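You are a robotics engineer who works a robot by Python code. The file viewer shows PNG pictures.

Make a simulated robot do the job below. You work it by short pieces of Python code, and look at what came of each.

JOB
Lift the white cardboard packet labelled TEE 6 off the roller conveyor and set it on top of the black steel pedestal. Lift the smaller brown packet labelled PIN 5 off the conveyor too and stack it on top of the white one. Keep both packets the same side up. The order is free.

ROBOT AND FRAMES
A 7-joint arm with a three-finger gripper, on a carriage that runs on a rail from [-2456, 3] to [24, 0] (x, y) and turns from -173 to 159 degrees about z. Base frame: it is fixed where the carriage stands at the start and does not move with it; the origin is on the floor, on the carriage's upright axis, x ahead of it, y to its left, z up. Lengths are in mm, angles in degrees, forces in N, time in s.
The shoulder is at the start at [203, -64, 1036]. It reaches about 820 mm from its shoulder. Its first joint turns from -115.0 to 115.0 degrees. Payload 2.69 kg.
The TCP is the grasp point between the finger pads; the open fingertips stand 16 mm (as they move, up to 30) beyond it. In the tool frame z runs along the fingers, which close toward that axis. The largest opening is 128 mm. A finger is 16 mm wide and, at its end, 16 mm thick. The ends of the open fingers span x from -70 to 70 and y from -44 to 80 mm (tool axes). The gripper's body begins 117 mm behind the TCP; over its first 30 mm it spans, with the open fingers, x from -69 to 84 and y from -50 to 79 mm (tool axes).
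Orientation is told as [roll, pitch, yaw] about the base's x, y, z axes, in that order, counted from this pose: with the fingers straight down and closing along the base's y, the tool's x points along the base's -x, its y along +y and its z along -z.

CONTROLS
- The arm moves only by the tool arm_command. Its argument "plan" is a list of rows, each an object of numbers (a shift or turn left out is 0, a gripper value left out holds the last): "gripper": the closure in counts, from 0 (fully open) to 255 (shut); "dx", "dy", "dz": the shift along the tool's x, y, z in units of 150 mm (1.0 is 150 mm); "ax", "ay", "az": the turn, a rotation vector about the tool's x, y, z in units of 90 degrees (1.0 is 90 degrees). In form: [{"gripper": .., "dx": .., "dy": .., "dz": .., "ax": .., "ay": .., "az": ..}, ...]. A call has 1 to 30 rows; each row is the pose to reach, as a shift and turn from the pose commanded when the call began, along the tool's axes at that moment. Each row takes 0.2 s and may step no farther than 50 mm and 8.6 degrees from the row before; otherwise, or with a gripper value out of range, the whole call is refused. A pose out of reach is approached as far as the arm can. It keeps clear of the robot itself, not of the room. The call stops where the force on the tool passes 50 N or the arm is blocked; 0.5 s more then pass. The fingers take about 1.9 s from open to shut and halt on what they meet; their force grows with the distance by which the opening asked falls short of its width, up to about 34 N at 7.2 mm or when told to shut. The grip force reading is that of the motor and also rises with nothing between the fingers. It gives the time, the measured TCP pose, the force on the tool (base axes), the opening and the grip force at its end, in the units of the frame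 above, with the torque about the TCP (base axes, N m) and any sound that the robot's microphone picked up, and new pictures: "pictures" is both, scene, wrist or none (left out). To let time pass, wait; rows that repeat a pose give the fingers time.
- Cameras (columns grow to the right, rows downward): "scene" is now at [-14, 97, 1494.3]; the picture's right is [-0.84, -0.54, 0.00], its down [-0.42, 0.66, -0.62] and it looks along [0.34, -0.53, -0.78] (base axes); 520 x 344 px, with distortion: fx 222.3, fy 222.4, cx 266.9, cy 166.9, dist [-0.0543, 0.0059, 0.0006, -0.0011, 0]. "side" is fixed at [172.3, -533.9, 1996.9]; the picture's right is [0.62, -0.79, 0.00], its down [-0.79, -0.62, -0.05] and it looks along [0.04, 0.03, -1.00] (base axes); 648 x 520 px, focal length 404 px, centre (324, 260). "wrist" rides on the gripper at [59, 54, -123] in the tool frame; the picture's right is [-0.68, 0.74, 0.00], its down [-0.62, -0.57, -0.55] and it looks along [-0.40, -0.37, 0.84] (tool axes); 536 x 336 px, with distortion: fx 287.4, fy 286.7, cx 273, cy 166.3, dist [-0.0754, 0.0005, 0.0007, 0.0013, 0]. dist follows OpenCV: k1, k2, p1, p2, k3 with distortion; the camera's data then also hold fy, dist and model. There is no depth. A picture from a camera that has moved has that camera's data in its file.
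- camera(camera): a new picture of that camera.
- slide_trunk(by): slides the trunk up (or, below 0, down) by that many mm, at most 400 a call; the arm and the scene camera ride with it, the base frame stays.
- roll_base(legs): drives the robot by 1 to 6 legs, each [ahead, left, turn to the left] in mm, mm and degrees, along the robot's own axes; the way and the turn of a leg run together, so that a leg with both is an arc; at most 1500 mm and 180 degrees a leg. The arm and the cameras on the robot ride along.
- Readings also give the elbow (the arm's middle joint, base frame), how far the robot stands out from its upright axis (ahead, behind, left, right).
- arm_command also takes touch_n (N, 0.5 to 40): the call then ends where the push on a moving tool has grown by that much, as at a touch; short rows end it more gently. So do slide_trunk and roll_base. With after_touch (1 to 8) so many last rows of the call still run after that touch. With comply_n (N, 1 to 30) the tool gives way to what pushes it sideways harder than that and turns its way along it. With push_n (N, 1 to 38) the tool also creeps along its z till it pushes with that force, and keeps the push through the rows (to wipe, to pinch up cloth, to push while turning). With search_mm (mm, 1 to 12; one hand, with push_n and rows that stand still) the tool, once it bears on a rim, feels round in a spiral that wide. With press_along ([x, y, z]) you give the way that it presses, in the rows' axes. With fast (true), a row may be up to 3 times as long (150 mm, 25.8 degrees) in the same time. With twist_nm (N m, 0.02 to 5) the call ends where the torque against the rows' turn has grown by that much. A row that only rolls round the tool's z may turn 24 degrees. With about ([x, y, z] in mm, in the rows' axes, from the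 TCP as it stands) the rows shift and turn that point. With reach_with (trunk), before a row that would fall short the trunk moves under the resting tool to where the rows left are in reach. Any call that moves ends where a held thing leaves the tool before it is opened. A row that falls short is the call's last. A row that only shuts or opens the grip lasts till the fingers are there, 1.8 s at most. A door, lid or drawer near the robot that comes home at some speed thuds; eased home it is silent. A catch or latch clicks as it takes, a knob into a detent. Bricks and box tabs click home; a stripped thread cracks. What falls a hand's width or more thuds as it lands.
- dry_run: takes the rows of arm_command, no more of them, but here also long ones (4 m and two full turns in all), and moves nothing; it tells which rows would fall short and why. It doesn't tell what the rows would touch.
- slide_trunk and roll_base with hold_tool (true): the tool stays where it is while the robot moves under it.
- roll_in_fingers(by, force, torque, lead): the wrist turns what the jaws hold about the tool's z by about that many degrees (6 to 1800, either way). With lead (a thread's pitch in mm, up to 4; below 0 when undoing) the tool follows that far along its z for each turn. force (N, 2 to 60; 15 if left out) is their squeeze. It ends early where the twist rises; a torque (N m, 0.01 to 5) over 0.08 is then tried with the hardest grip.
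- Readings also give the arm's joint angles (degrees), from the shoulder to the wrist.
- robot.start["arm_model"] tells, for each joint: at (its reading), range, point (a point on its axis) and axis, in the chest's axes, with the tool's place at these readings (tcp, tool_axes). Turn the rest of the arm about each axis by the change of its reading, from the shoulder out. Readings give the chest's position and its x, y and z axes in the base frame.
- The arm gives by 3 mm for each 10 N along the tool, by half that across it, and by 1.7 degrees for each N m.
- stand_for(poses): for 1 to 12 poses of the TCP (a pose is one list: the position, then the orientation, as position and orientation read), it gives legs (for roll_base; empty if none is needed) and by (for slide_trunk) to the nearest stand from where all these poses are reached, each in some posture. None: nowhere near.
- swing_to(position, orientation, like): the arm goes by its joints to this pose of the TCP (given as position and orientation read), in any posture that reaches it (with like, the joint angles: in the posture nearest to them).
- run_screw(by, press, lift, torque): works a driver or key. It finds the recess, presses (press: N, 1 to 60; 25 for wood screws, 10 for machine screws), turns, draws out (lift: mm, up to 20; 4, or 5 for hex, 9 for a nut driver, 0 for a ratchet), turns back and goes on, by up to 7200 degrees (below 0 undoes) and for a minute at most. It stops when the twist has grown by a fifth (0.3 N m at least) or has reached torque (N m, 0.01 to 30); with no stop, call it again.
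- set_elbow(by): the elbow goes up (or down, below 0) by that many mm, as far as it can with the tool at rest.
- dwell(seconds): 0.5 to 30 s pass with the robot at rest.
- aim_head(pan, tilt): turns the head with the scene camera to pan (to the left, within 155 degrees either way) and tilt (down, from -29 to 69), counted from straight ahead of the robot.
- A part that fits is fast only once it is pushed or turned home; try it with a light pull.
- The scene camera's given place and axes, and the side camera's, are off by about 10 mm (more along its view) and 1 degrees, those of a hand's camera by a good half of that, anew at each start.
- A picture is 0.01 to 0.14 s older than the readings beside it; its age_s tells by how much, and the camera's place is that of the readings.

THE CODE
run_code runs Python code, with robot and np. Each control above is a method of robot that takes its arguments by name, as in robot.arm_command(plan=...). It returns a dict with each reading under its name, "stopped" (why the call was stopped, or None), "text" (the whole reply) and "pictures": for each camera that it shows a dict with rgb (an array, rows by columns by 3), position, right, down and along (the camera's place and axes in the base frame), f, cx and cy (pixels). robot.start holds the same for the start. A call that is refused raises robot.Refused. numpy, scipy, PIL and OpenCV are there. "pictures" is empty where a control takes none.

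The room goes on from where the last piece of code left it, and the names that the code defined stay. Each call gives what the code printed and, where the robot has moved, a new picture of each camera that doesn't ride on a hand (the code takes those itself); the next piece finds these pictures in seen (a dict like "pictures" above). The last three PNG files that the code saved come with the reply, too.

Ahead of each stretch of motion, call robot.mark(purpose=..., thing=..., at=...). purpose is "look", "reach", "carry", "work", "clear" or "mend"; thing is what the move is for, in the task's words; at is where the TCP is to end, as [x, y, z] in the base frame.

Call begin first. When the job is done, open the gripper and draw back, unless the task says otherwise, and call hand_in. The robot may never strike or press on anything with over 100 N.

Request:
begin()

```text
The code runs in /workdir/runs/start0.
t: 0.0
position: [561.9, -187.7, 1120.0]
orientation: [0.0, 0.0, 0.0]
wrist_force: [-0.6, -0.2, -0.2]
ft_torque: [0.0, 0.0, -0.02]
width: 128.1
finger_force: 0.1
joint angles: [24.2, -5.2, 28.9, 42.3, -53.8, 139.8, -72.8]
elbow: [361.8, -118.7, 1292.7]
trunk travel left (down, up): [-673.0, 317.0]
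robot x, y, heading: [-2.3, 0.1, -0.1]
stands out: [641.0, 2666.0, 232.0, 241.0]
chest position: [-0.6, 0.7, 1057.0]
chest axes: [[1.0, 0.0, 0.0], [0.0, 1.0, 0.0], [0.0, 0.0, 1.0]]
head pan, tilt: [-57.3, 51.3]
at 0 s; pictures: scene, side
```

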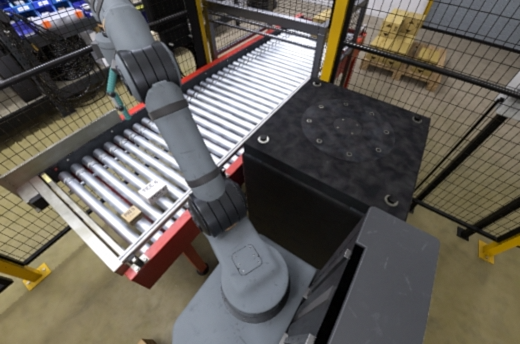

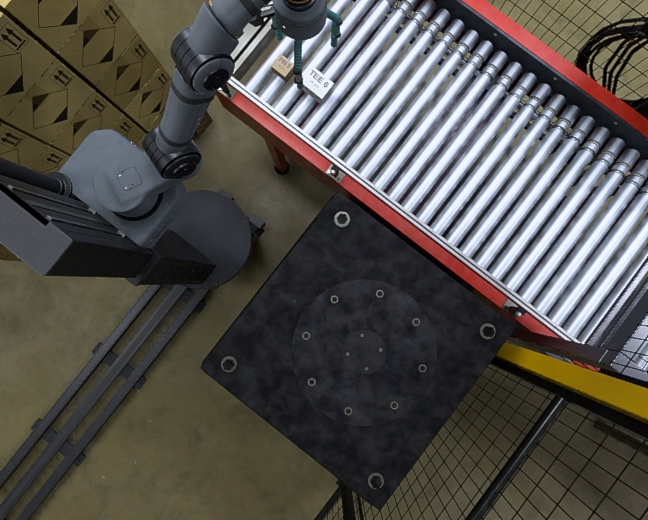

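```python
import numpy as np, cv2
from PIL import Image
print({k:v for k,v in robot.start.items() if k not in('pictures','text')})
P0={}
for c in ['scene','side','wrist']:
    r=robot.camera(camera=c)
    p=r['pictures'][c]; P0[c]=p
    print(c,{k:v for k,v in p.items() if k!='rgb'})
def crop(p,box,s,name):
    im=Image.fromarray(p['rgb'] if isinstance(p,dict) else p).crop(box); im=im.resize((im.width*s,im.height*s),Image.BICUBIC); im.save(name)
crop(P0['side'],(250,30,370,130),9,'a.png')
crop(P0['scene'],(100,160,190,240),11,'b.png')
crop(P0['wrist'],(0,0,536,336),2,'c.png')
```

```text
{'stopped': None, 't': 0.0, 'position': [561.9, -187.7, 1120.0], 'orientation': [0.0, 0.0, 0.0], 'wrist_force': [-0.6, -0.2, -0.2], 'ft_torque': [0.0, 0.0, -0.02], 'width': 128.1, 'finger_force': 0.1, 'joint angles': [24.2, -5.2, 28.9, 42.3, -53.8, 139.8, -72.8], 'elbow': [361.8, -118.7, 1292.7], 'trunk travel left (down, up)': [-673.0, 317.0], 'robot x, y, heading': [-2.3, 0.1, -0.1], 'stands out': [641.0, 2666.0, 232.0, 241.0], 'chest position': [-0.6, 0.7, 1057.0], 'chest axes': [[1.0, 0.0, 0.0], [0.0, 1.0, 0.0], [0.0, 0.0, 1.0]], 'head pan, tilt': [-57.3, 51.3], 'arm_model': {'at': [24.24, -5.23, 28.86, 42.3, -53.82, 139.82, -72.82], 'range': [[-112.0, 112.0], [-135.0, 135.0], [-18.0, 155.0], [2.0, 147.0], [-164.0, 164.0], [-164.0, 164.0], [-172.0, 172.0]], 'point': [[60.0, 0.0, -100.0], [203.2, -64.5, -20.0], [203.2, -64.5, 0.0], [363.3, -119.6, 234.6], [419.3, -138.9, 291.9], [561.2, -187.8, 343.1], [561.2, -187.8, 273.1]], 'axis': [[0.0, 0.0, -1.0], [0.0, 0.0, -1.0], [0.3258, 0.9455, 0.0], [0.3258, 0.9455, 0.0], [0.8948, -0.3083, 0.323], [0.8275, 0.2556, -0.4999], [0.0003, 0.0001, -1.0]], 'slides': [False, False, False, False, False, False, False], 'tcp': [561.2, -187.8, 63.1], 'tool_axes':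 [[-1.0, 0.0002, -0.0003], [0.0002, 1.0, 0.0001], [0.0003, 0.0001, -1.0]]}}
scene {'position': array([ -14. ,   97. , 1494.3]), 'right': array([-0.8419, -0.5396,  0.    ]), 'down': array([-0.4213,  0.6573, -0.6248]), 'along': array([ 0.3372, -0.526 , -0.7808]), 'f': 222.3, 'cx': 266.9, 'cy': 166.9, 'fy': 222.4, 'dist': array([-0.0543,  0.0059,  0.0006, -0.0011,  0.    ]), 'model': 'radial', 'age_s': 0.095}
side {'position': array([ 172.3, -533.9, 1996.9]), 'right': array([ 0.6174, -0.7866,  0.    ]), 'down': array([-0.7855, -0.6166, -0.0521]), 'along': array([ 0.041 ,  0.0322, -0.9986]), 'f': 403.7, 'cx': 324.0, 'cy': 260.0, 'age_s': 0.082}
wrist {'position': array([ 501.6, -133.9, 1242.7]), 'right': array([0.6771, 0.7358, 0.0022]), 'down': array([ 0.6142, -0.5669,  0.5491]), 'along': array([ 0.4053, -0.3705, -0.8358]), 'f': 287.4, 'cx': 273.0, 'cy': 166.3, 'fy': 286.7, 'dist': array([-0.0754,  0.0005,  0.0007,  0.0013,  0.    ]), 'model': 'radial', 'age_s': 0.109}
at 0 s; pictures: a.png, b.png, c.png
```

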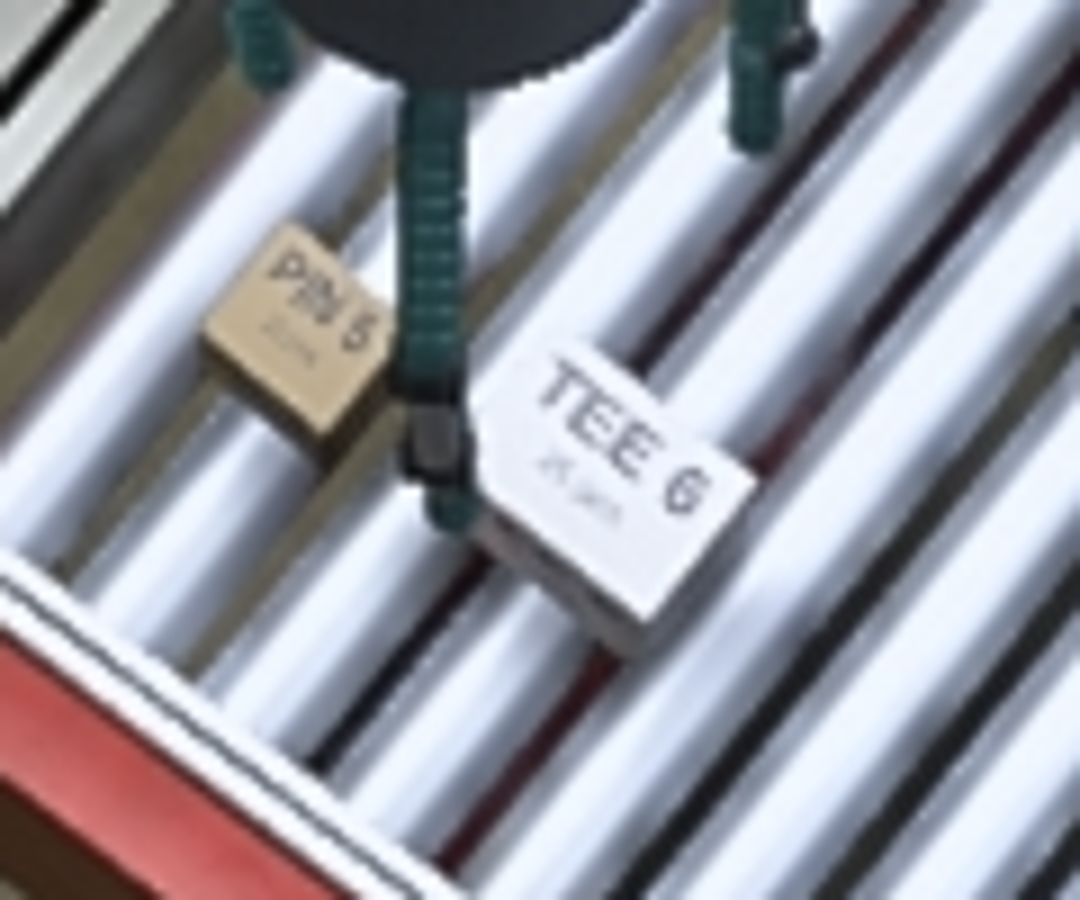

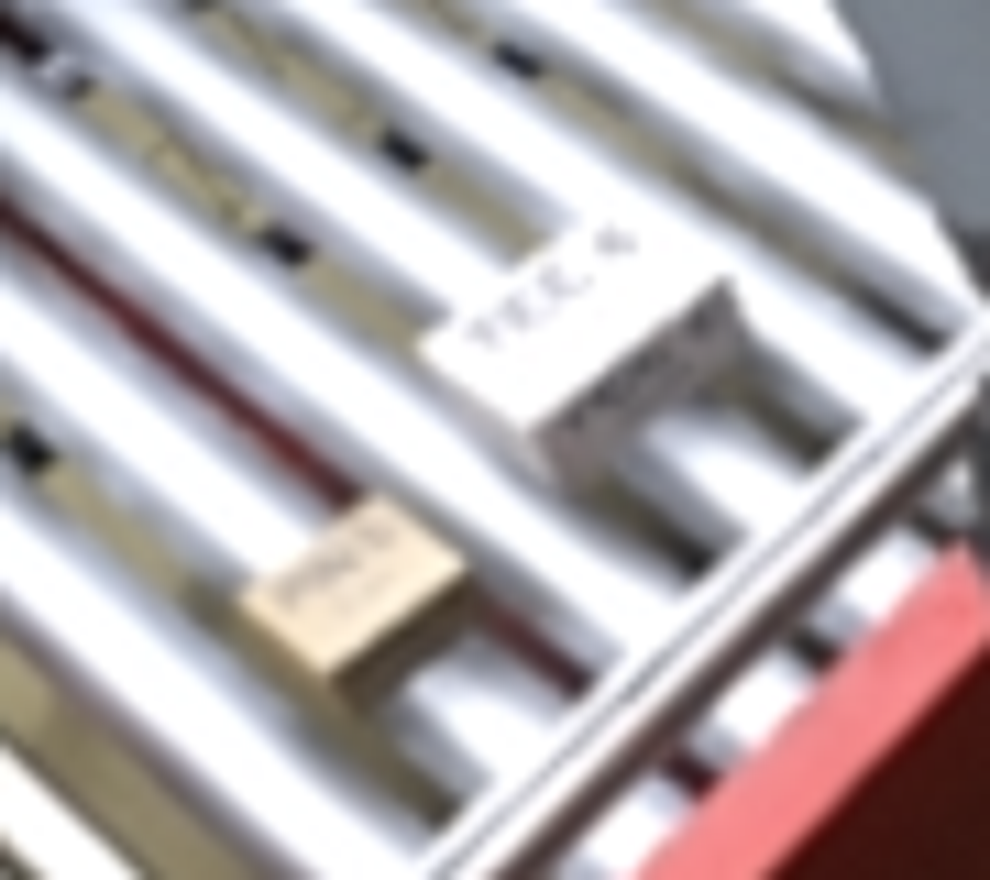

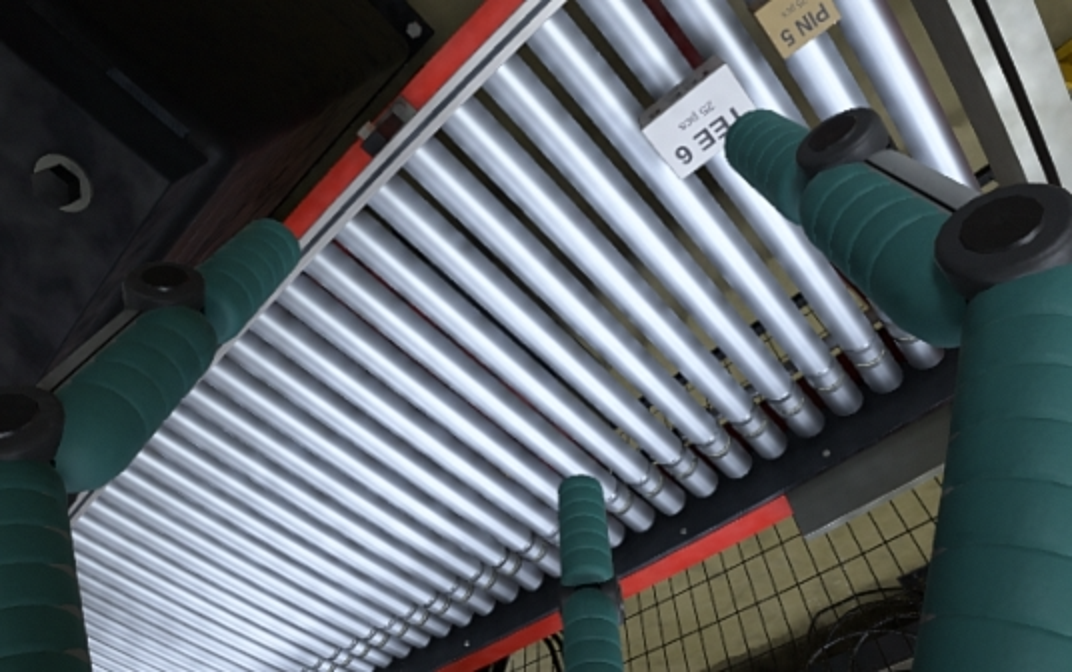

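```python
def ray(p,u,v):
    fx=p['f'];fy=p.get('fy',fx)
    K=np.array([[fx,0,p['cx']],[0,fy,p['cy']],[0,0,1.]])
    d=np.array(p.get('dist',np.zeros(5)),float)
    x,y=cv2.undistortPoints(np.array([[[u,v]]],float),K,d)[0,0]
    r=x*np.array(p['right'])+y*np.array(p['down'])+np.array(p['along'])
    return np.array(p['position'],float),r/np.linalg.norm(r)
def proj(p,X):
    X=np.atleast_2d(np.array(X,float))-np.array(p['position'])
    c=np.stack([X@p['right'],X@p['down'],X@p['along']],1)
    fx=p['f'];fy=p.get('fy',fx)
    K=np.array([[fx,0,p['cx']],[0,fy,p['cy']],[0,0,1.]])
    return cv2.projectPoints(c,np.zeros(3),np.zeros(3),K,np.array(p.get('dist',np.zeros(5)),float))[0][:,0]
def tri(obs):
    A=np.zeros((3,3));b=np.zeros(3);R=[]
    for p,u,v in obs:
        o,d=ray(p,u,v);M=np.eye(3)-np.outer(d,d);A+=M;b+=M@o;R.append((M,o))
    X=np.linalg.solve(A,b)
    return X.round(1),[round(float(np.linalg.norm(M@(X-o))),1) for M,o in R]
def onz(p,u,v,z):
    o,d=ray(p,u,v);return (o+d*(z-o[2])/d[2]).round(1)
S=lambda x,y:(P0['side'],250+x/9-.5,30+y/9-.5)
C=lambda x,y:(P0['scene'],100+x/11-.5,160+y/11-.5)
W=lambda x,y:(P0['wrist'],x/2-.5,y/2-.5)
pts={'wUR':[S(758,480),C(615,200),W(683,179)],'wLR':[S(645,622),C(725,275),W(641,130)],'wLL':[S(452,475),C(530,437),W(725,63)],'wUL':[S(565,335),C(420,350)],
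'bUL':[S(290,222),C(243,598),W(841,17)],'bUR':[S(410,335),C(380,497),W(785,59)],'bLR':[S(322,440),C(467,567),W(754,14)],'bLL':[S(203,330),C(328,675)]}
for k,o in pts.items(): print(k,tri(o),tri(o[:2]))
for s,c in [((342,218),(263,138)),((488,331),(317,83)),((376,481),(418,115)),((229,364),(391,201)),((202,367),(407,221)),((335,193),(243,145))]:
    print(tri([(P0['side'],*s),(P0['scene'],*c)]))
def avg(c,n=8):
    ims=[robot.camera(camera=c)['pictures'][c] for i in range(n)]
    p=dict(ims[-1]);p['rgb']=np.mean([i['rgb'] for i in ims],0).round().astype(np.uint8);return p
for c in P0: P0[c]=avg(c)
crop(P0['side'],(190,180,530,520),3,'a.png')
crop(P0['scene'],(220,60,450,240),5,'b.png')
crop(P0['wrist'],(300,0,440,110),8,'c.png')
```

```text
wUR (array([ 732.3, -143. ,  666.6]), [13.0, 19.4, 14.8]) (array([ 732.3, -135.2,  663.2]), [14.6, 14.6])
wLR (array([ 664.4, -143.6,  664.6]), [13.5, 20.0, 15.8]) (array([ 663.8, -135.2,  661.8]), [14.9, 14.9])
wLL (array([668.8, -47.7, 660.6]), [16.8, 21.4, 13.9]) (array([664. , -41.2, 665.4]), [17.8, 17.8])
wUL (array([730.9, -42.3, 669.7]), [17.8, 17.8]) (array([730.9, -42.3, 669.7]), [17.8, 17.8])
bUL (array([708.7,  60.9, 655.9]), [15.4, 20.5, 15.5]) (array([700.2,  66.4, 667.5]), [15.9, 15.9])
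bUR (array([706.6,   1.6, 649.3]), [17.2, 21.4, 15.8]) (array([699.1,   8.1, 657.8]), [17.5, 17.5])
bLR (array([654.2,   2.1, 646.5]), [16.8, 21.3, 16.5]) (array([646.7,   9. , 656.1]), [17.0, 17.0])
bLL (array([648.8,  67.7, 663.8]), [16.2, 16.2]) (array([648.8,  67.7, 663.8]), [16.2, 16.2])
(array([ 353. , -459.8,  849.9]), [7.8, 7.8])
(array([ 351.2, -986.7,  841.9]), [2.9, 2.9])
(array([-170.6, -986.8,  852.2]), [2.0, 2.0])
(array([-179. , -465.6,  819.9]), [5.1, 5.1])
(array([-237.2, -410.7,  825.8]), [0.2, 0.2])
(array([ 404.2, -395.2,  834.8]), [12.2, 12.2])
at 0 s; pictures: a.png, b.png, c.png
```

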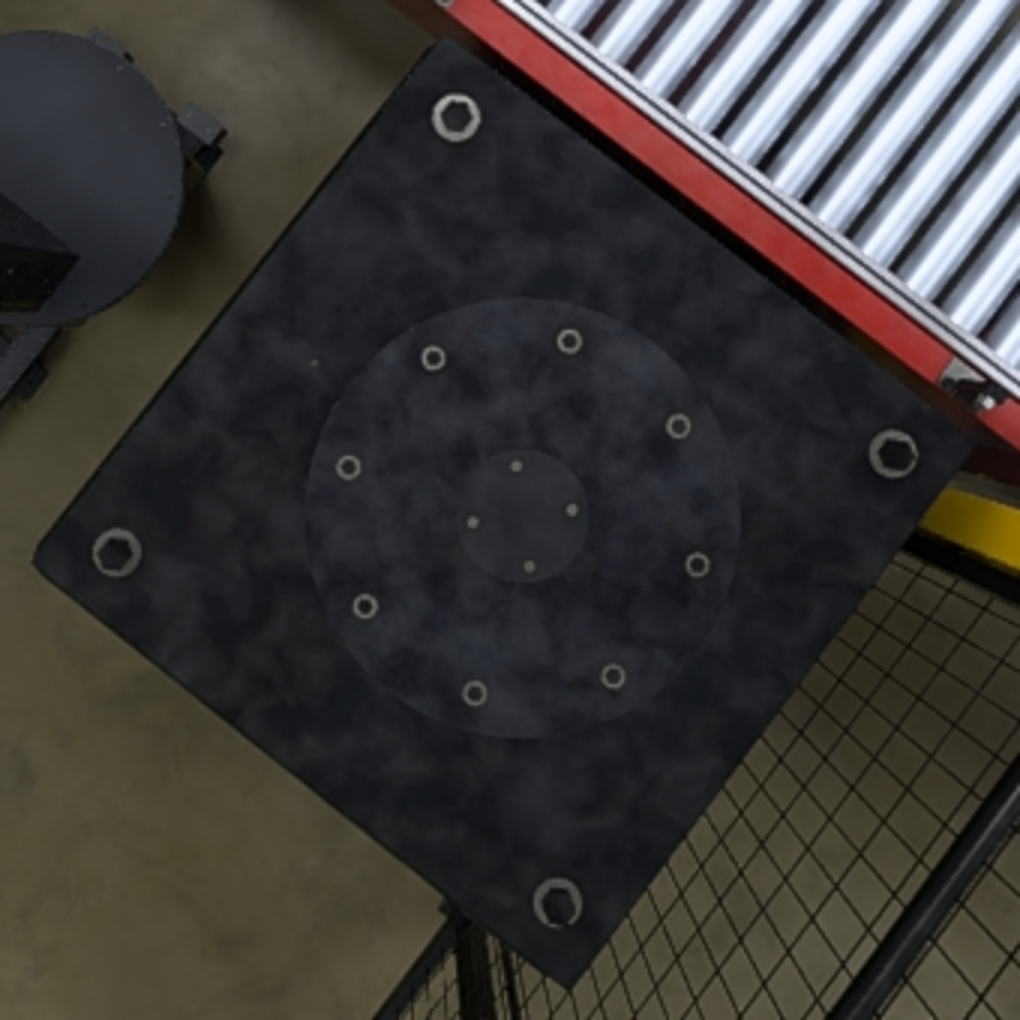

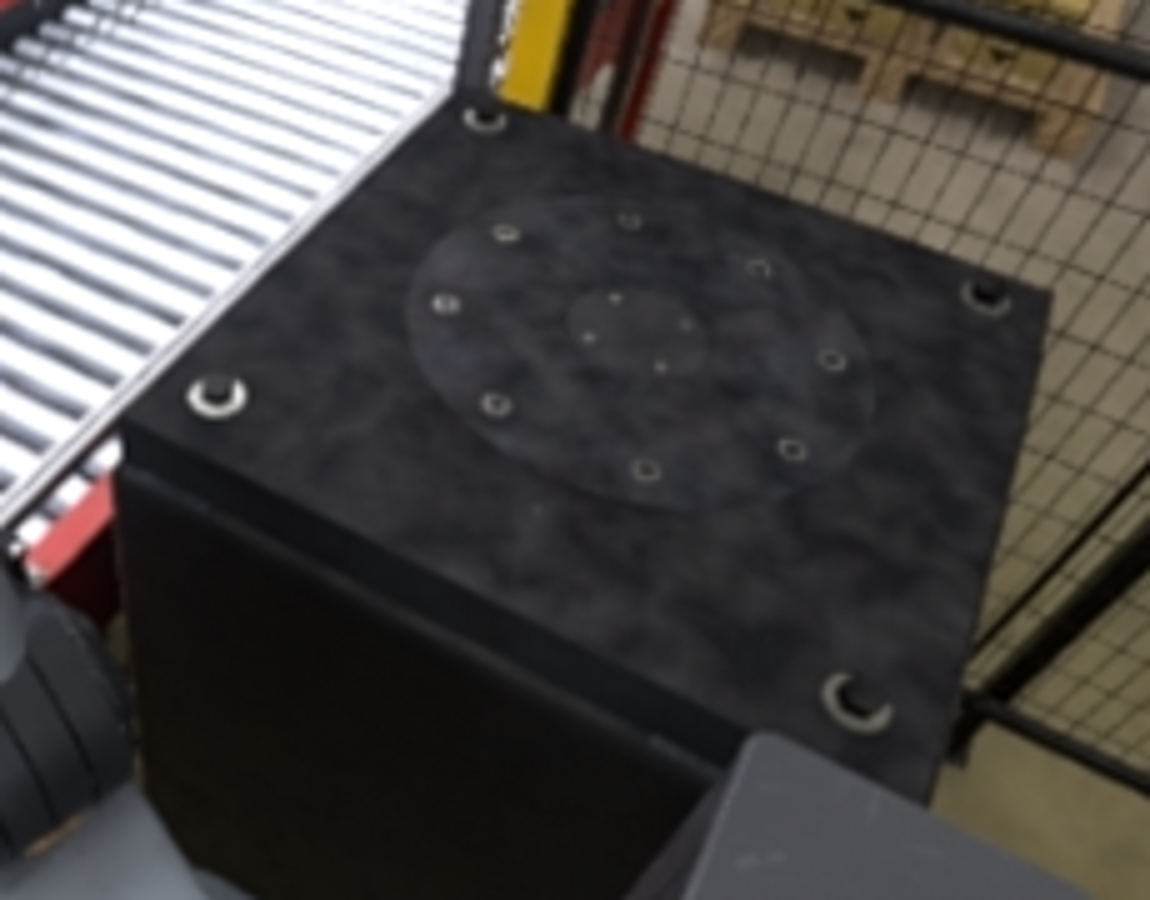

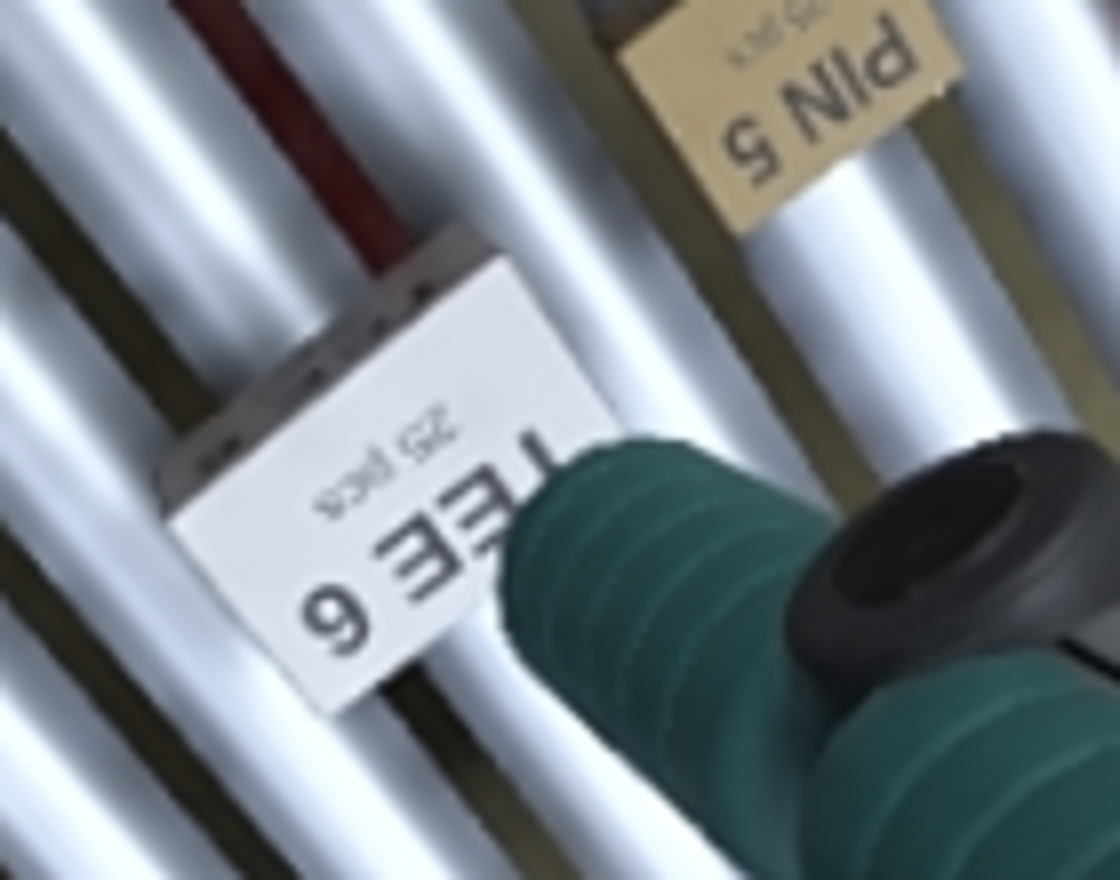

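```python
from scipy.optimize import least_squares
from scipy.spatial.transform import Rotation as Rot
s1=lambda x,y:('side',250+x/9-.5,30+y/9-.5)
c1=lambda x,y:('scene',100+x/11-.5,160+y/11-.5)
w1=lambda x,y:('wrist',300+x/8-.5,y/8-.5)
s2=lambda x,y:('side',190+x/3-.5,180+y/3-.5)
c2=lambda x,y:('scene',220+x/5-.5,60+y/5-.5)
OBS={'wUR':[s1(758,480),w1(327,718)],'wLR':[s1(645,622),c1(725,275),w1(166,520)],'wLL':[c1(530,437),w1(502,254)],'wUL':[s1(565,335),c1(420,350)],
'bUL':[s1(290,222),c1(243,598),w1(966,72)],'bUR':[c1(380,497),w1(740,238)],'bLR':[s1(322,440),c1(467,567),w1(616,54)],'bLL':[s1(203,330),c1(328,675)],
'p0':[s2(456,117),c2(217,397),('wrist',30.5,91)],'p1':[s2(893,453),c2(486,120)],'p2':[s2(557,902),c2(986,298)],'p3':[s2(116,552),c2(857,702)],
'd0':[s2(433,357),c2(496,404)],'d1':[s2(569,341),c2(446,303)],'d2':[s2(678,426),c2(506,233)],'d3':[s2(697,564),c2(629,220)],'d4':[s2(613,676),c2(759,267)],'d5':[s2(474,693),c2(832,359)],'d6':[s2(365,606),c2(792,449)],'d7':[s2(348,467),c2(646,469)],
'e0':[s2(516,466),c2(589,337)],'e1':[s2(572,510),c2(615,298)],'e2':[s2(529,566),c2(686,325)],'e3':[s2(473,522),c2(661,367)]}
CAM=dict(P0); TOOLR={'wrist':np.diag([-1.,1,-1])}
def corr(name,x):
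    p=dict(CAM[name]); g={'side':0,'scene':1}.get(name,2)
    t=x[6*g:6*g+3];w=np.radians(x[6*g+3:6*g+6])
    if g==2: t=TOOLR[name]@t;w=TOOLR[name]@w
    R=Rot.from_rotvec(w).as_matrix()
    p['position']=np.array(p['position'])+t
    for k in('right','down','along'):p[k]=R@np.array(p[k])
    return p
def BA():
    names=list(OBS)
    X0=np.concatenate([np.zeros(18)]+[tri([(CAM[c],u,v) for c,u,v in OBS[n]])[0] for n in names])
    def res(x):
        cams={c:corr(c,x) for c in CAM};r=[]
        X=dict(zip(names,x[18:].reshape(-1,3)))
        for n in names:
            for c,u,v in OBS[n]: r+=list((proj(cams[c],X[n])[0]-[u,v])/0.4)
        r+=list(x[:18]/np.array([7]*3+[.6]*3+[7]*3+[.6]*3+[4]*3+[.35]*3))
        for g in 'wbpde':
            z=np.array([X[n][2] for n in names if n[0]==g]);r+=list((z-z.mean())/(1. if g in 'wb' else .3))
        return np.array(r)
    o=least_squares(res,X0)
    print('cost',o.cost,o.x[:18].round(2).reshape(3,6))
    return o.x[:18],dict(zip(names,o.x[18:].reshape(-1,3)))
cx_,X=BA()
for n in X:print(n,X[n].round(1))
for g in 'wb':
    print([round(np.linalg.norm(X[g+a]-X[g+b]),1) for a,b in[('UL','UR'),('LL','LR'),('UL','LL'),('UR','LR')]])
R0=np.diag([-1.,1,-1])
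def Rof(yaw): return Rot.from_euler('z',yaw,degrees=True).as_matrix()@R0
cmd={'p':np.array(robot.start['position']),'yaw':0.,'g':0}
def row(p,yaw,g=None,frm=None):
    frm=frm or cmd
    R=Rof(frm['yaw']);d=R.T@(np.array(p)-frm['p'])/150
    r=dict(dx=float(d[0]),dy=float(d[1]),dz=float(d[2]),az=float(-(yaw-frm['yaw'])/90))
    if g is not None:r['gripper']=float(g)
    return r
print(robot.dry_run(plan=[row([698,-87,800],0),row([698,-87,650],0),row([680,-110,950],0),row([480,-450,960],-45),row([88,-612,950],-90),row([88,-612,860],-90),row([88,-612,980],-90),row([480,-450,960],-45),row([680,30,800],0),row([680,30,645],0)])['text'])
```

```text
cost 15.095583450237175 [[-3.500e-01 -2.480e+00  6.180e+00  2.000e-02 -3.800e-01 -8.200e-01]
 [ 3.350e+00 -1.224e+01 -6.190e+00 -8.300e-01  5.600e-01  5.000e-02]
 [ 9.800e-01  4.810e+00 -0.000e+00 -2.600e-01 -7.000e-02  1.000e-02]]
wUR [ 738.5 -151.8  658.9]
wLR [ 669.4 -151.3  658.8]
wLL [673.2 -53.6 659. ]
wUL [741.7 -57.6 658.8]
bUL [714.9  54.5 650. ]
bUR [711.2  -6.1 649.3]
bLR [656.5  -6.5 649.1]
bLL [661.4  54.7 649.7]
p0 [ 352.  -467.7  856.3]
p1 [ 347.4 -986.7  856.3]
p2 [-171.5 -981.   856.3]
p3 [-166.9 -462.3  856.3]
d0 [ 157.  -588.   855.9]
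d1 [ 247.2 -681.3  855.9]
d2 [ 245.5 -810.6  855.9]
d3 [ 153.4 -901.1  855.9]
d4 [  23.5 -900.1  855.9]
d5 [ -67.3 -806.5  855.9]
d6 [ -65.5 -677.3  855.9]
d7 [  27.1 -586.9  855.9]
e0 [ 123.2 -712.   855.1]
e1 [ 122.5 -778.2  855.1]
e2 [  56.4 -777.4  855.1]
e3 [  57.1 -711.1  855.1]
[np.float64(94.2), np.float64(97.8), np.float64(68.6), np.float64(69.1)]
[np.float64(60.7), np.float64(61.5), np.float64(53.5), np.float64(54.7)]
every row is in reach
at 0 s; pictures: scene, side
```

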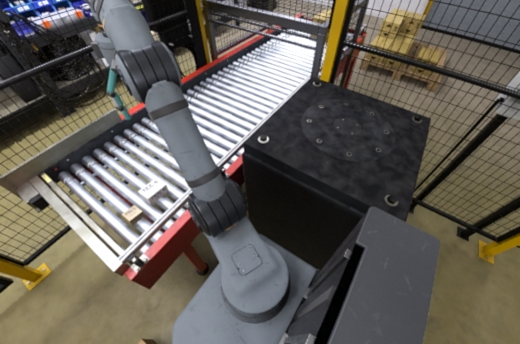

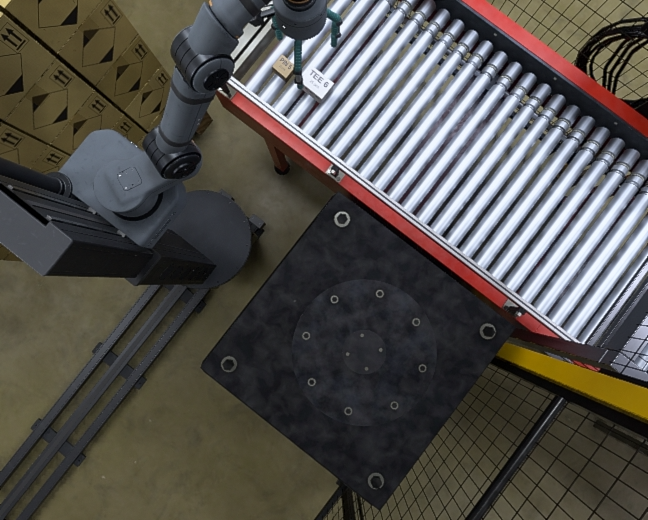

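```python
from scipy.interpolate import BSpline
def path_rows(ctrl,yaw,g=None,step=44,gspan=(0,1),yspan=(0,1)):
    pts=np.array([cmd['p']]+[list(c) for c in ctrl],float);n=len(pts);k=min(2,n-1)
    t=np.r_[[0]*k,np.linspace(0,1,n-k+1),[1]*k]
    Q=BSpline(t,pts,k)(np.linspace(0,1,600));s=np.r_[0,np.cumsum(np.linalg.norm(np.diff(Q,axis=0),axis=1))]
    for N in range(2,31):
        u=(np.arange(N)+.5);v=np.minimum(1,np.minimum(u,N-u)/2.5);f=np.cumsum(v)/v.sum()
        P=np.stack([np.interp(f*s[-1],s,Q[:,i]) for i in range(3)],1)
        Y=cmd['yaw']+(yaw-cmd['yaw'])*np.clip((f-yspan[0])/(yspan[1]-yspan[0]),0,1)
        if np.linalg.norm(np.diff(np.vstack([pts[0],P]),axis=0),axis=1).max()<=step and np.abs(np.diff(np.r_[cmd['yaw'],Y])).max()<=8.3:break
    else: raise ValueError('too long')
    G=[None]*N if g is None else np.round(cmd['g']+(g-cmd['g'])*np.clip((f-gspan[0])/(gspan[1]-gspan[0]),0,1))
    return [row(p,y,gg) for p,y,gg in zip(P,Y,G)],P
def show(r): print({k:r[k] for k in('stopped','t','position','orientation','wrist_force','ft_torque','width','finger_force','joint angles','elbow') if k in r})
def go(ctrl,yaw=None,g=None,step=44,gspan=(0,1),yspan=(0,1),**kw):
    yaw=cmd['yaw'] if yaw is None else yaw
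    rows,P=path_rows(ctrl,yaw,g,step,gspan,yspan)
    r=robot.arm_command(plan=rows,**kw)
    cmd['p']=np.array(ctrl[-1],float) if not r['stopped'] else np.array(r['position']);cmd['yaw']=yaw
    if g is not None:cmd['g']=g
    print(r['text']);return r
def wshot(name,r):
    CAM[name]=avg('wrist');TOOLR[name]=Rot.from_euler('xyz',r['orientation'],degrees=True).as_matrix()@R0
robot.mark(purpose='reach',thing='white packet TEE 6',at=[706,-96,650])
r=go([[700,-100,960],[706,-96,750]],yaw=-2,g=20)
wshot('w2',r)
crop(CAM['w2'],(0,0,536,336),3,'c.png')
```

```text
t: 3.1
position: [704.8, -95.1, 748.5]
orientation: [-0.1, 0.0, -1.9]
wrist_force: [0.9, 0.0, 1.1]
ft_torque: [-0.01, 0.01, 0.04]
width: 118.2
finger_force: 0.1
joint angles: [14.1, -7.7, 69.2, 53.6, -18.6, 67.2, -22.8]
elbow: [492.6, -71.3, 1126.2]
joints allow a turn about the tool's z of: [210.0, -150.0]
trunk travel left (down, up): [-673.0, 317.0]
robot x, y, heading: [-2.3, 0.1, -0.1]
stands out: [780.0, 2666.0, 232.0, 219.0]
chest position: [-0.6, 0.7, 1057.0]
chest axes: [[1.0, 0.0, 0.0], [0.0, 1.0, 0.0], [0.0, 0.0, 1.0]]
head pan, tilt: [-57.3, 51.3]
at 3 s; pictures: scene, side, c.png
```

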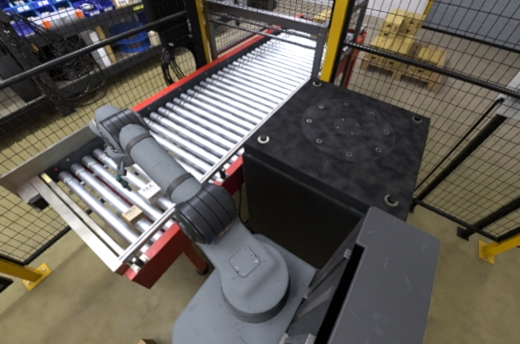

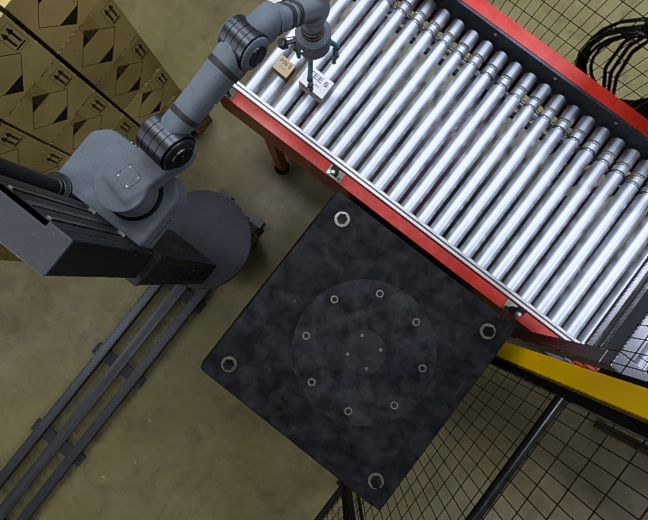

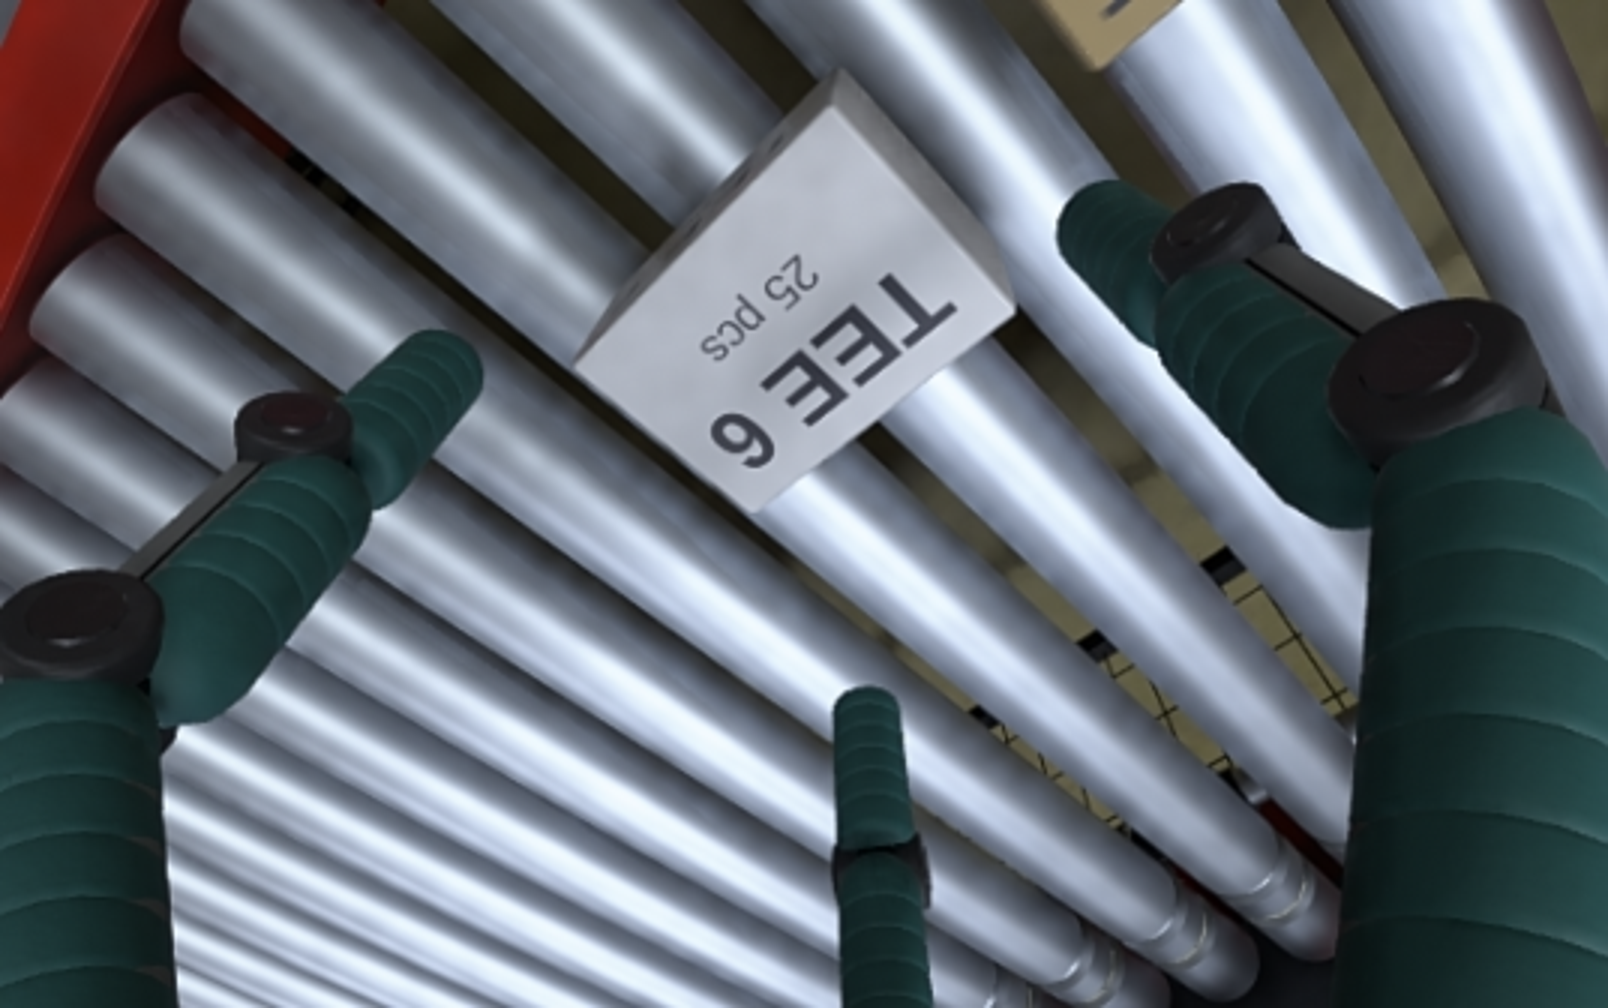

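```python
w3=lambda n,x,y:(n,x/3-.5,y/3-.5)
OBS['wUR'].append(w3('w2',752,514));OBS['wLR'].append(w3('w2',573,369));OBS['wLL'].append(w3('w2',832,103));OBS['wUL'].append(w3('w2',1017,310));OBS['bUR'].append(w3('w2',1097,72))
cx_,X=BA()
for n in X:
    if n[0] in 'wb' or n[1]=='0':print(n,X[n].round(1))
for g in 'wb':
    print([round(np.linalg.norm(X[g+a]-X[g+b]),1) for a,b in[('UL','UR'),('LL','LR'),('UL','LL'),('UR','LR')]])
for c,uv,n in [('w2',w3('w2',840,66)[1:],'wLL'),('wrist',w1(466,214)[1:],'wLL'),('wrist',w1(150,470)[1:],'wLR'),('side',s1(640,668)[1:],'wLR'),('scene',c1(565,497)[1:],'wLL'),('scene',c1(360,722)[1:],'bLL'),('side',s1(325,472)[1:],'bLR')]:
    hs=np.arange(10,70,.5);e=np.linalg.norm(proj(corr(c,cx_),X[n]-np.outer(hs,[0,0,1]))-uv,axis=1);print(c,n,hs[e.argmin()],e.min().round(2))
crop(CAM['w2'],(180,0,400,180),6,'c.png')
crop(avg('side'),(250,20,370,120),9,'a.png')
crop(avg('scene'),(80,130,190,240),9,'b.png')
```

```text
cost 22.155931935602002 [[ -0.05  -1.7    5.47   0.04  -0.39  -0.69]
 [  2.28 -12.13  -6.3   -0.82   0.55   0.2 ]
 [  0.57   4.63  -0.26  -0.43   0.04  -0.03]]
wUR [ 736.7 -149.8  659.5]
wLR [ 669.7 -149.6  659.3]
wLL [671.1 -52.9 660.5]
wUL [741.  -53.9 659.2]
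bUL [714.2  56.6 649.8]
bUR [711.   -3.6 649. ]
bLR [655.8  -4.6 649. ]
bLL [660.7  56.9 649.6]
p0 [ 352.3 -466.1  856.6]
d0 [ 157.7 -586.9  856.3]
e0 [ 124.2 -710.7  855.4]
[np.float64(95.9), np.float64(96.8), np.float64(70.0), np.float64(67.0)]
[np.float64(60.2), np.float64(61.7), np.float64(53.6), np.float64(55.1)]
w2 wLL 69.5 3.63
wrist wLL 37.0 2.69
wrist wLR 53.0 1.42
side wLR 39.5 0.79
scene wLL 41.5 1.01
scene bLL 33.0 0.8
side bLR 26.0 0.63
at 3 s; pictures: c.png, a.png, b.png
```

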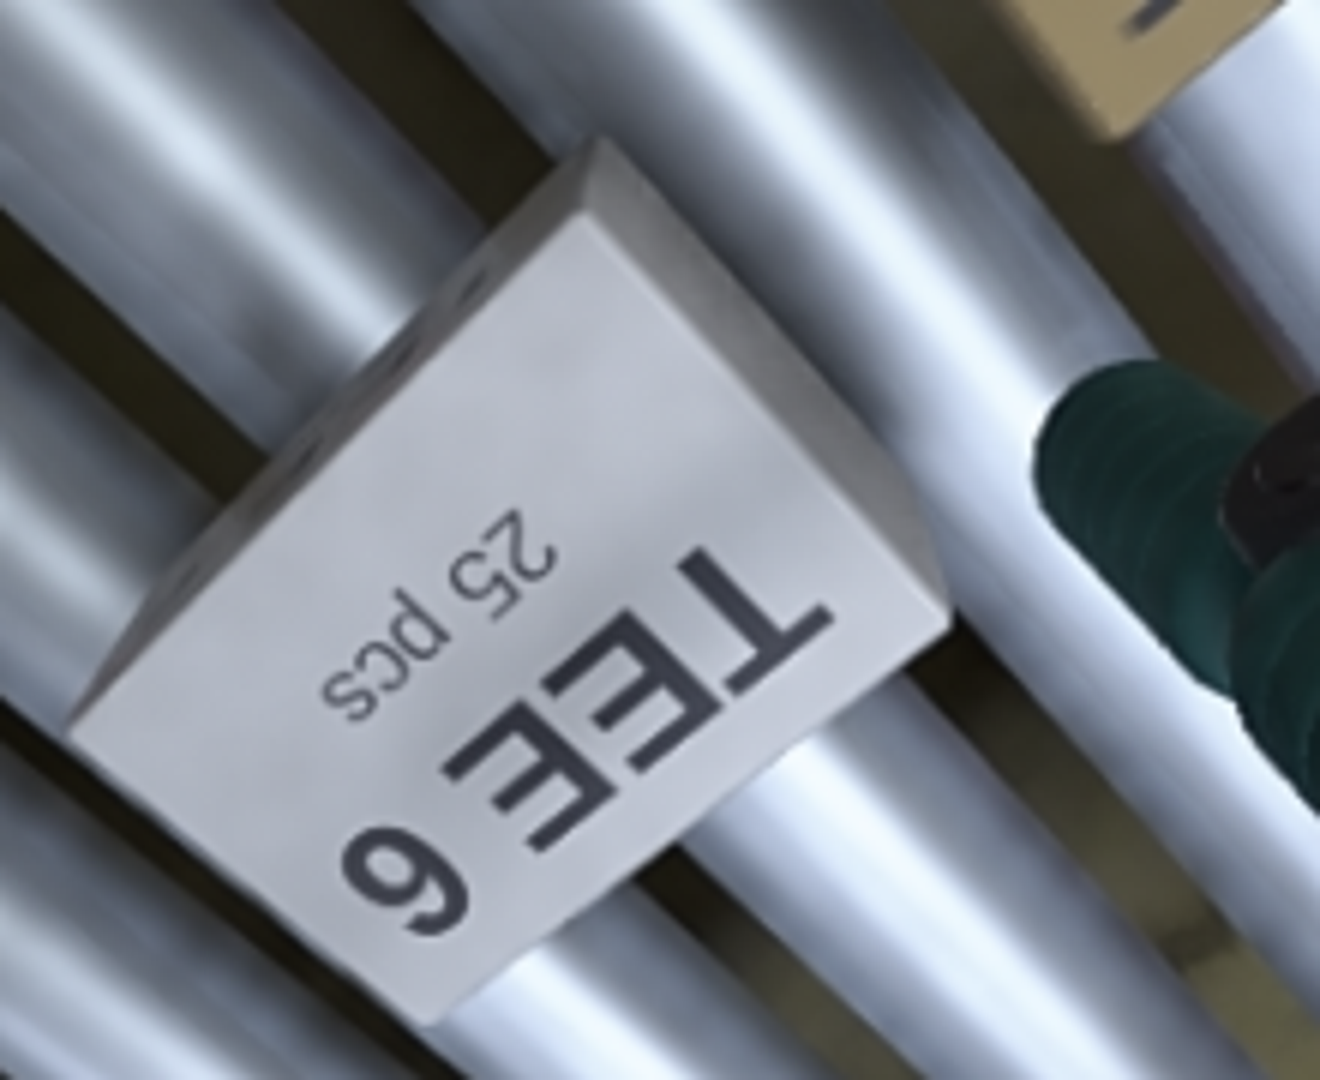

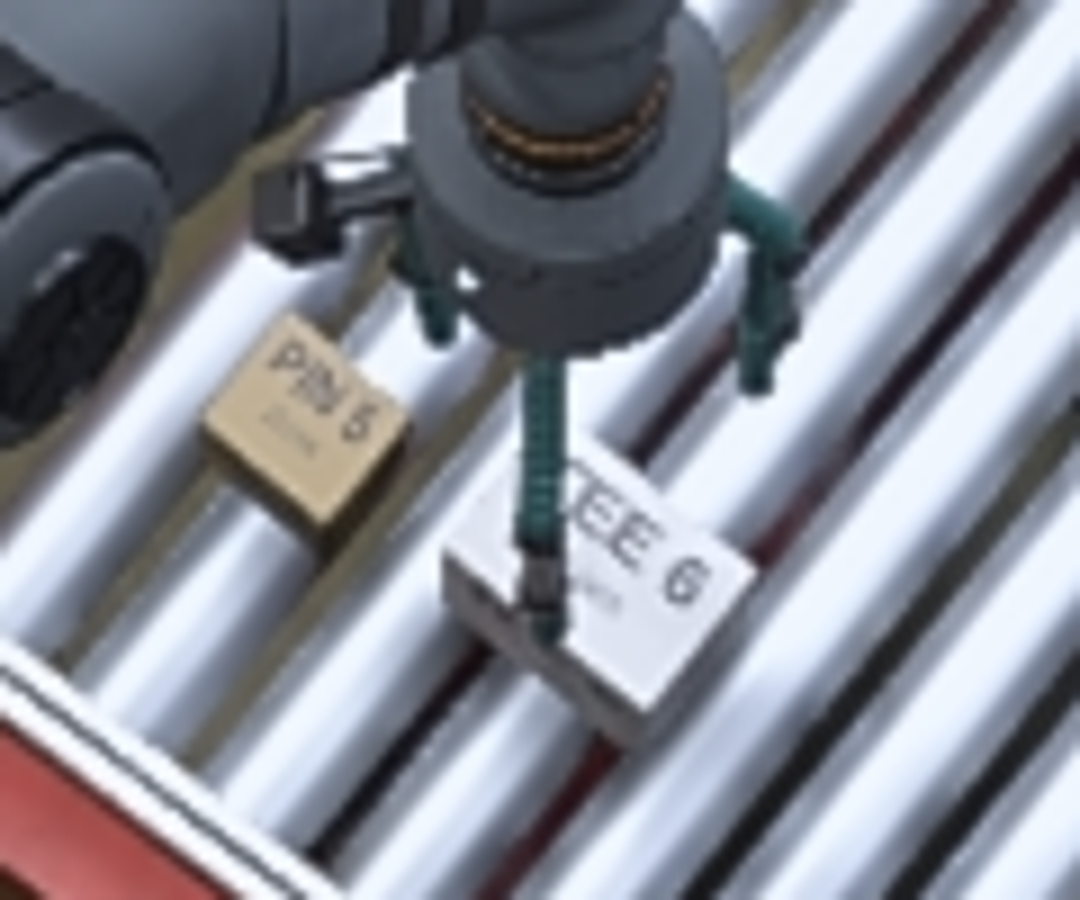

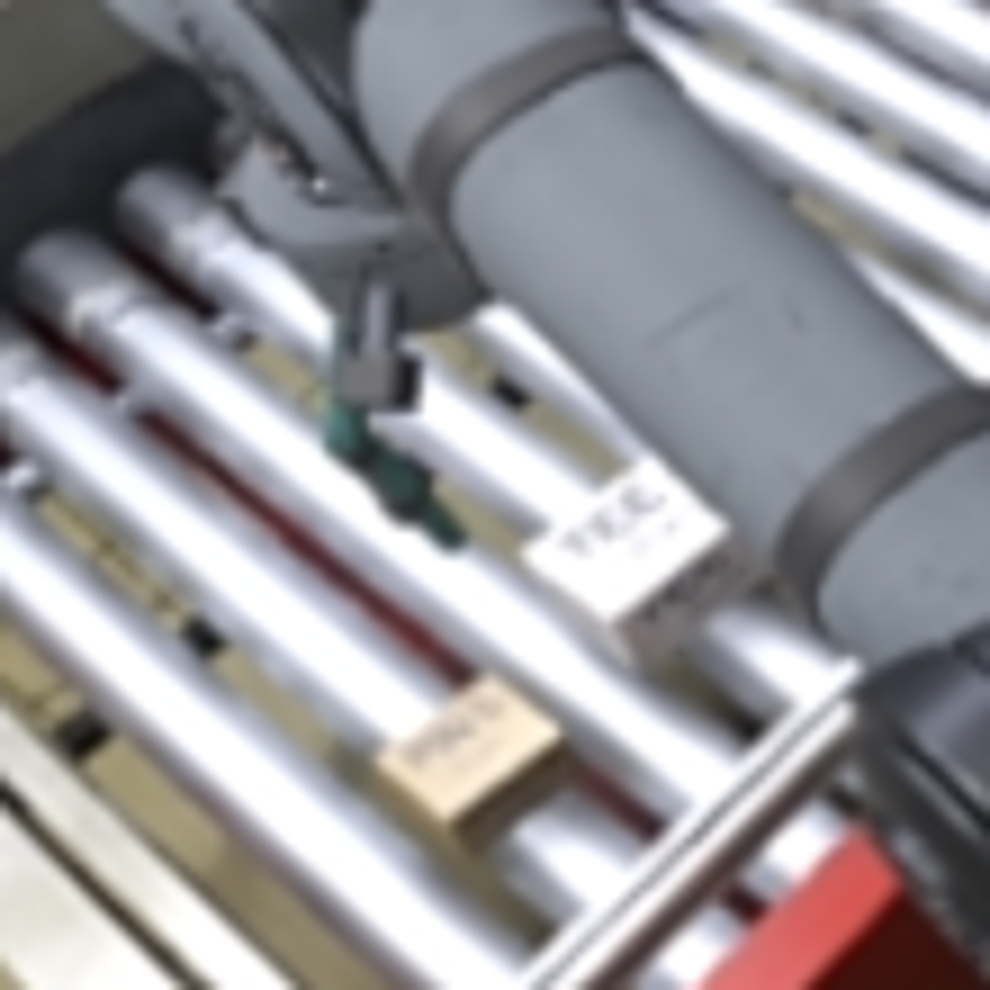

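```python
def overlay(p,polys,name,s=3,box=None):
    im=cv2.resize(p['rgb'],None,fx=s,fy=s,interpolation=cv2.INTER_CUBIC)
    for pc,P,col in polys:
        uv=(proj(pc,P)+.5)*s
        cv2.polylines(im,[(uv*16).astype(np.int32)],True,col,1,cv2.LINE_AA,4)
    if box: im=im[box[1]*s:box[3]*s,box[0]*s:box[2]*s]
    Image.fromarray(im).save(name)
def sph(pc,c,r=8):
    d=c-pc['position'];d/=np.linalg.norm(d);a=np.cross(d,[1,0,0]);a/=np.linalg.norm(a);b=np.cross(d,a);t=np.linspace(0,2*np.pi,40)[:,None]
    return c+r*(np.cos(t)*a+np.sin(t)*b)
def tips(pos,R,w,z): return [np.array(pos)+R@np.array([(w/2+8)*np.cos(a),(w/2+8)*np.sin(a),z-8]) for a in np.radians([90,210,330])]
pc=corr('wrist',cx_)
overlay(CAM['wrist'],[(pc,sph(pc,t),(255,0,0)) for t in tips(robot.start['position'],R0,128,16)]+[(CAM['wrist'],sph(CAM['wrist'],t),(255,255,0)) for t in tips(robot.start['position'],R0,128,16)],'a.png')
pc=corr('w2',cx_)
top=np.array([X[k] for k in('wUR','wLR','wLL','wUL')])
overlay(CAM['w2'],[(pc,sph(pc,t),(255,0,0)) for t in tips(r['position'],TOOLR['w2'],118.2,19)]+[(pc,top,(0,255,0)),(pc,top-[0,0,40],(255,0,255))],'b.png')
print(r['position'],CAM['w2']['position'])
```

```text
[704.8, -95.1, 748.5] [647.8 -39.1 872.5]
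at 3 s; pictures: a.png, b.png
```

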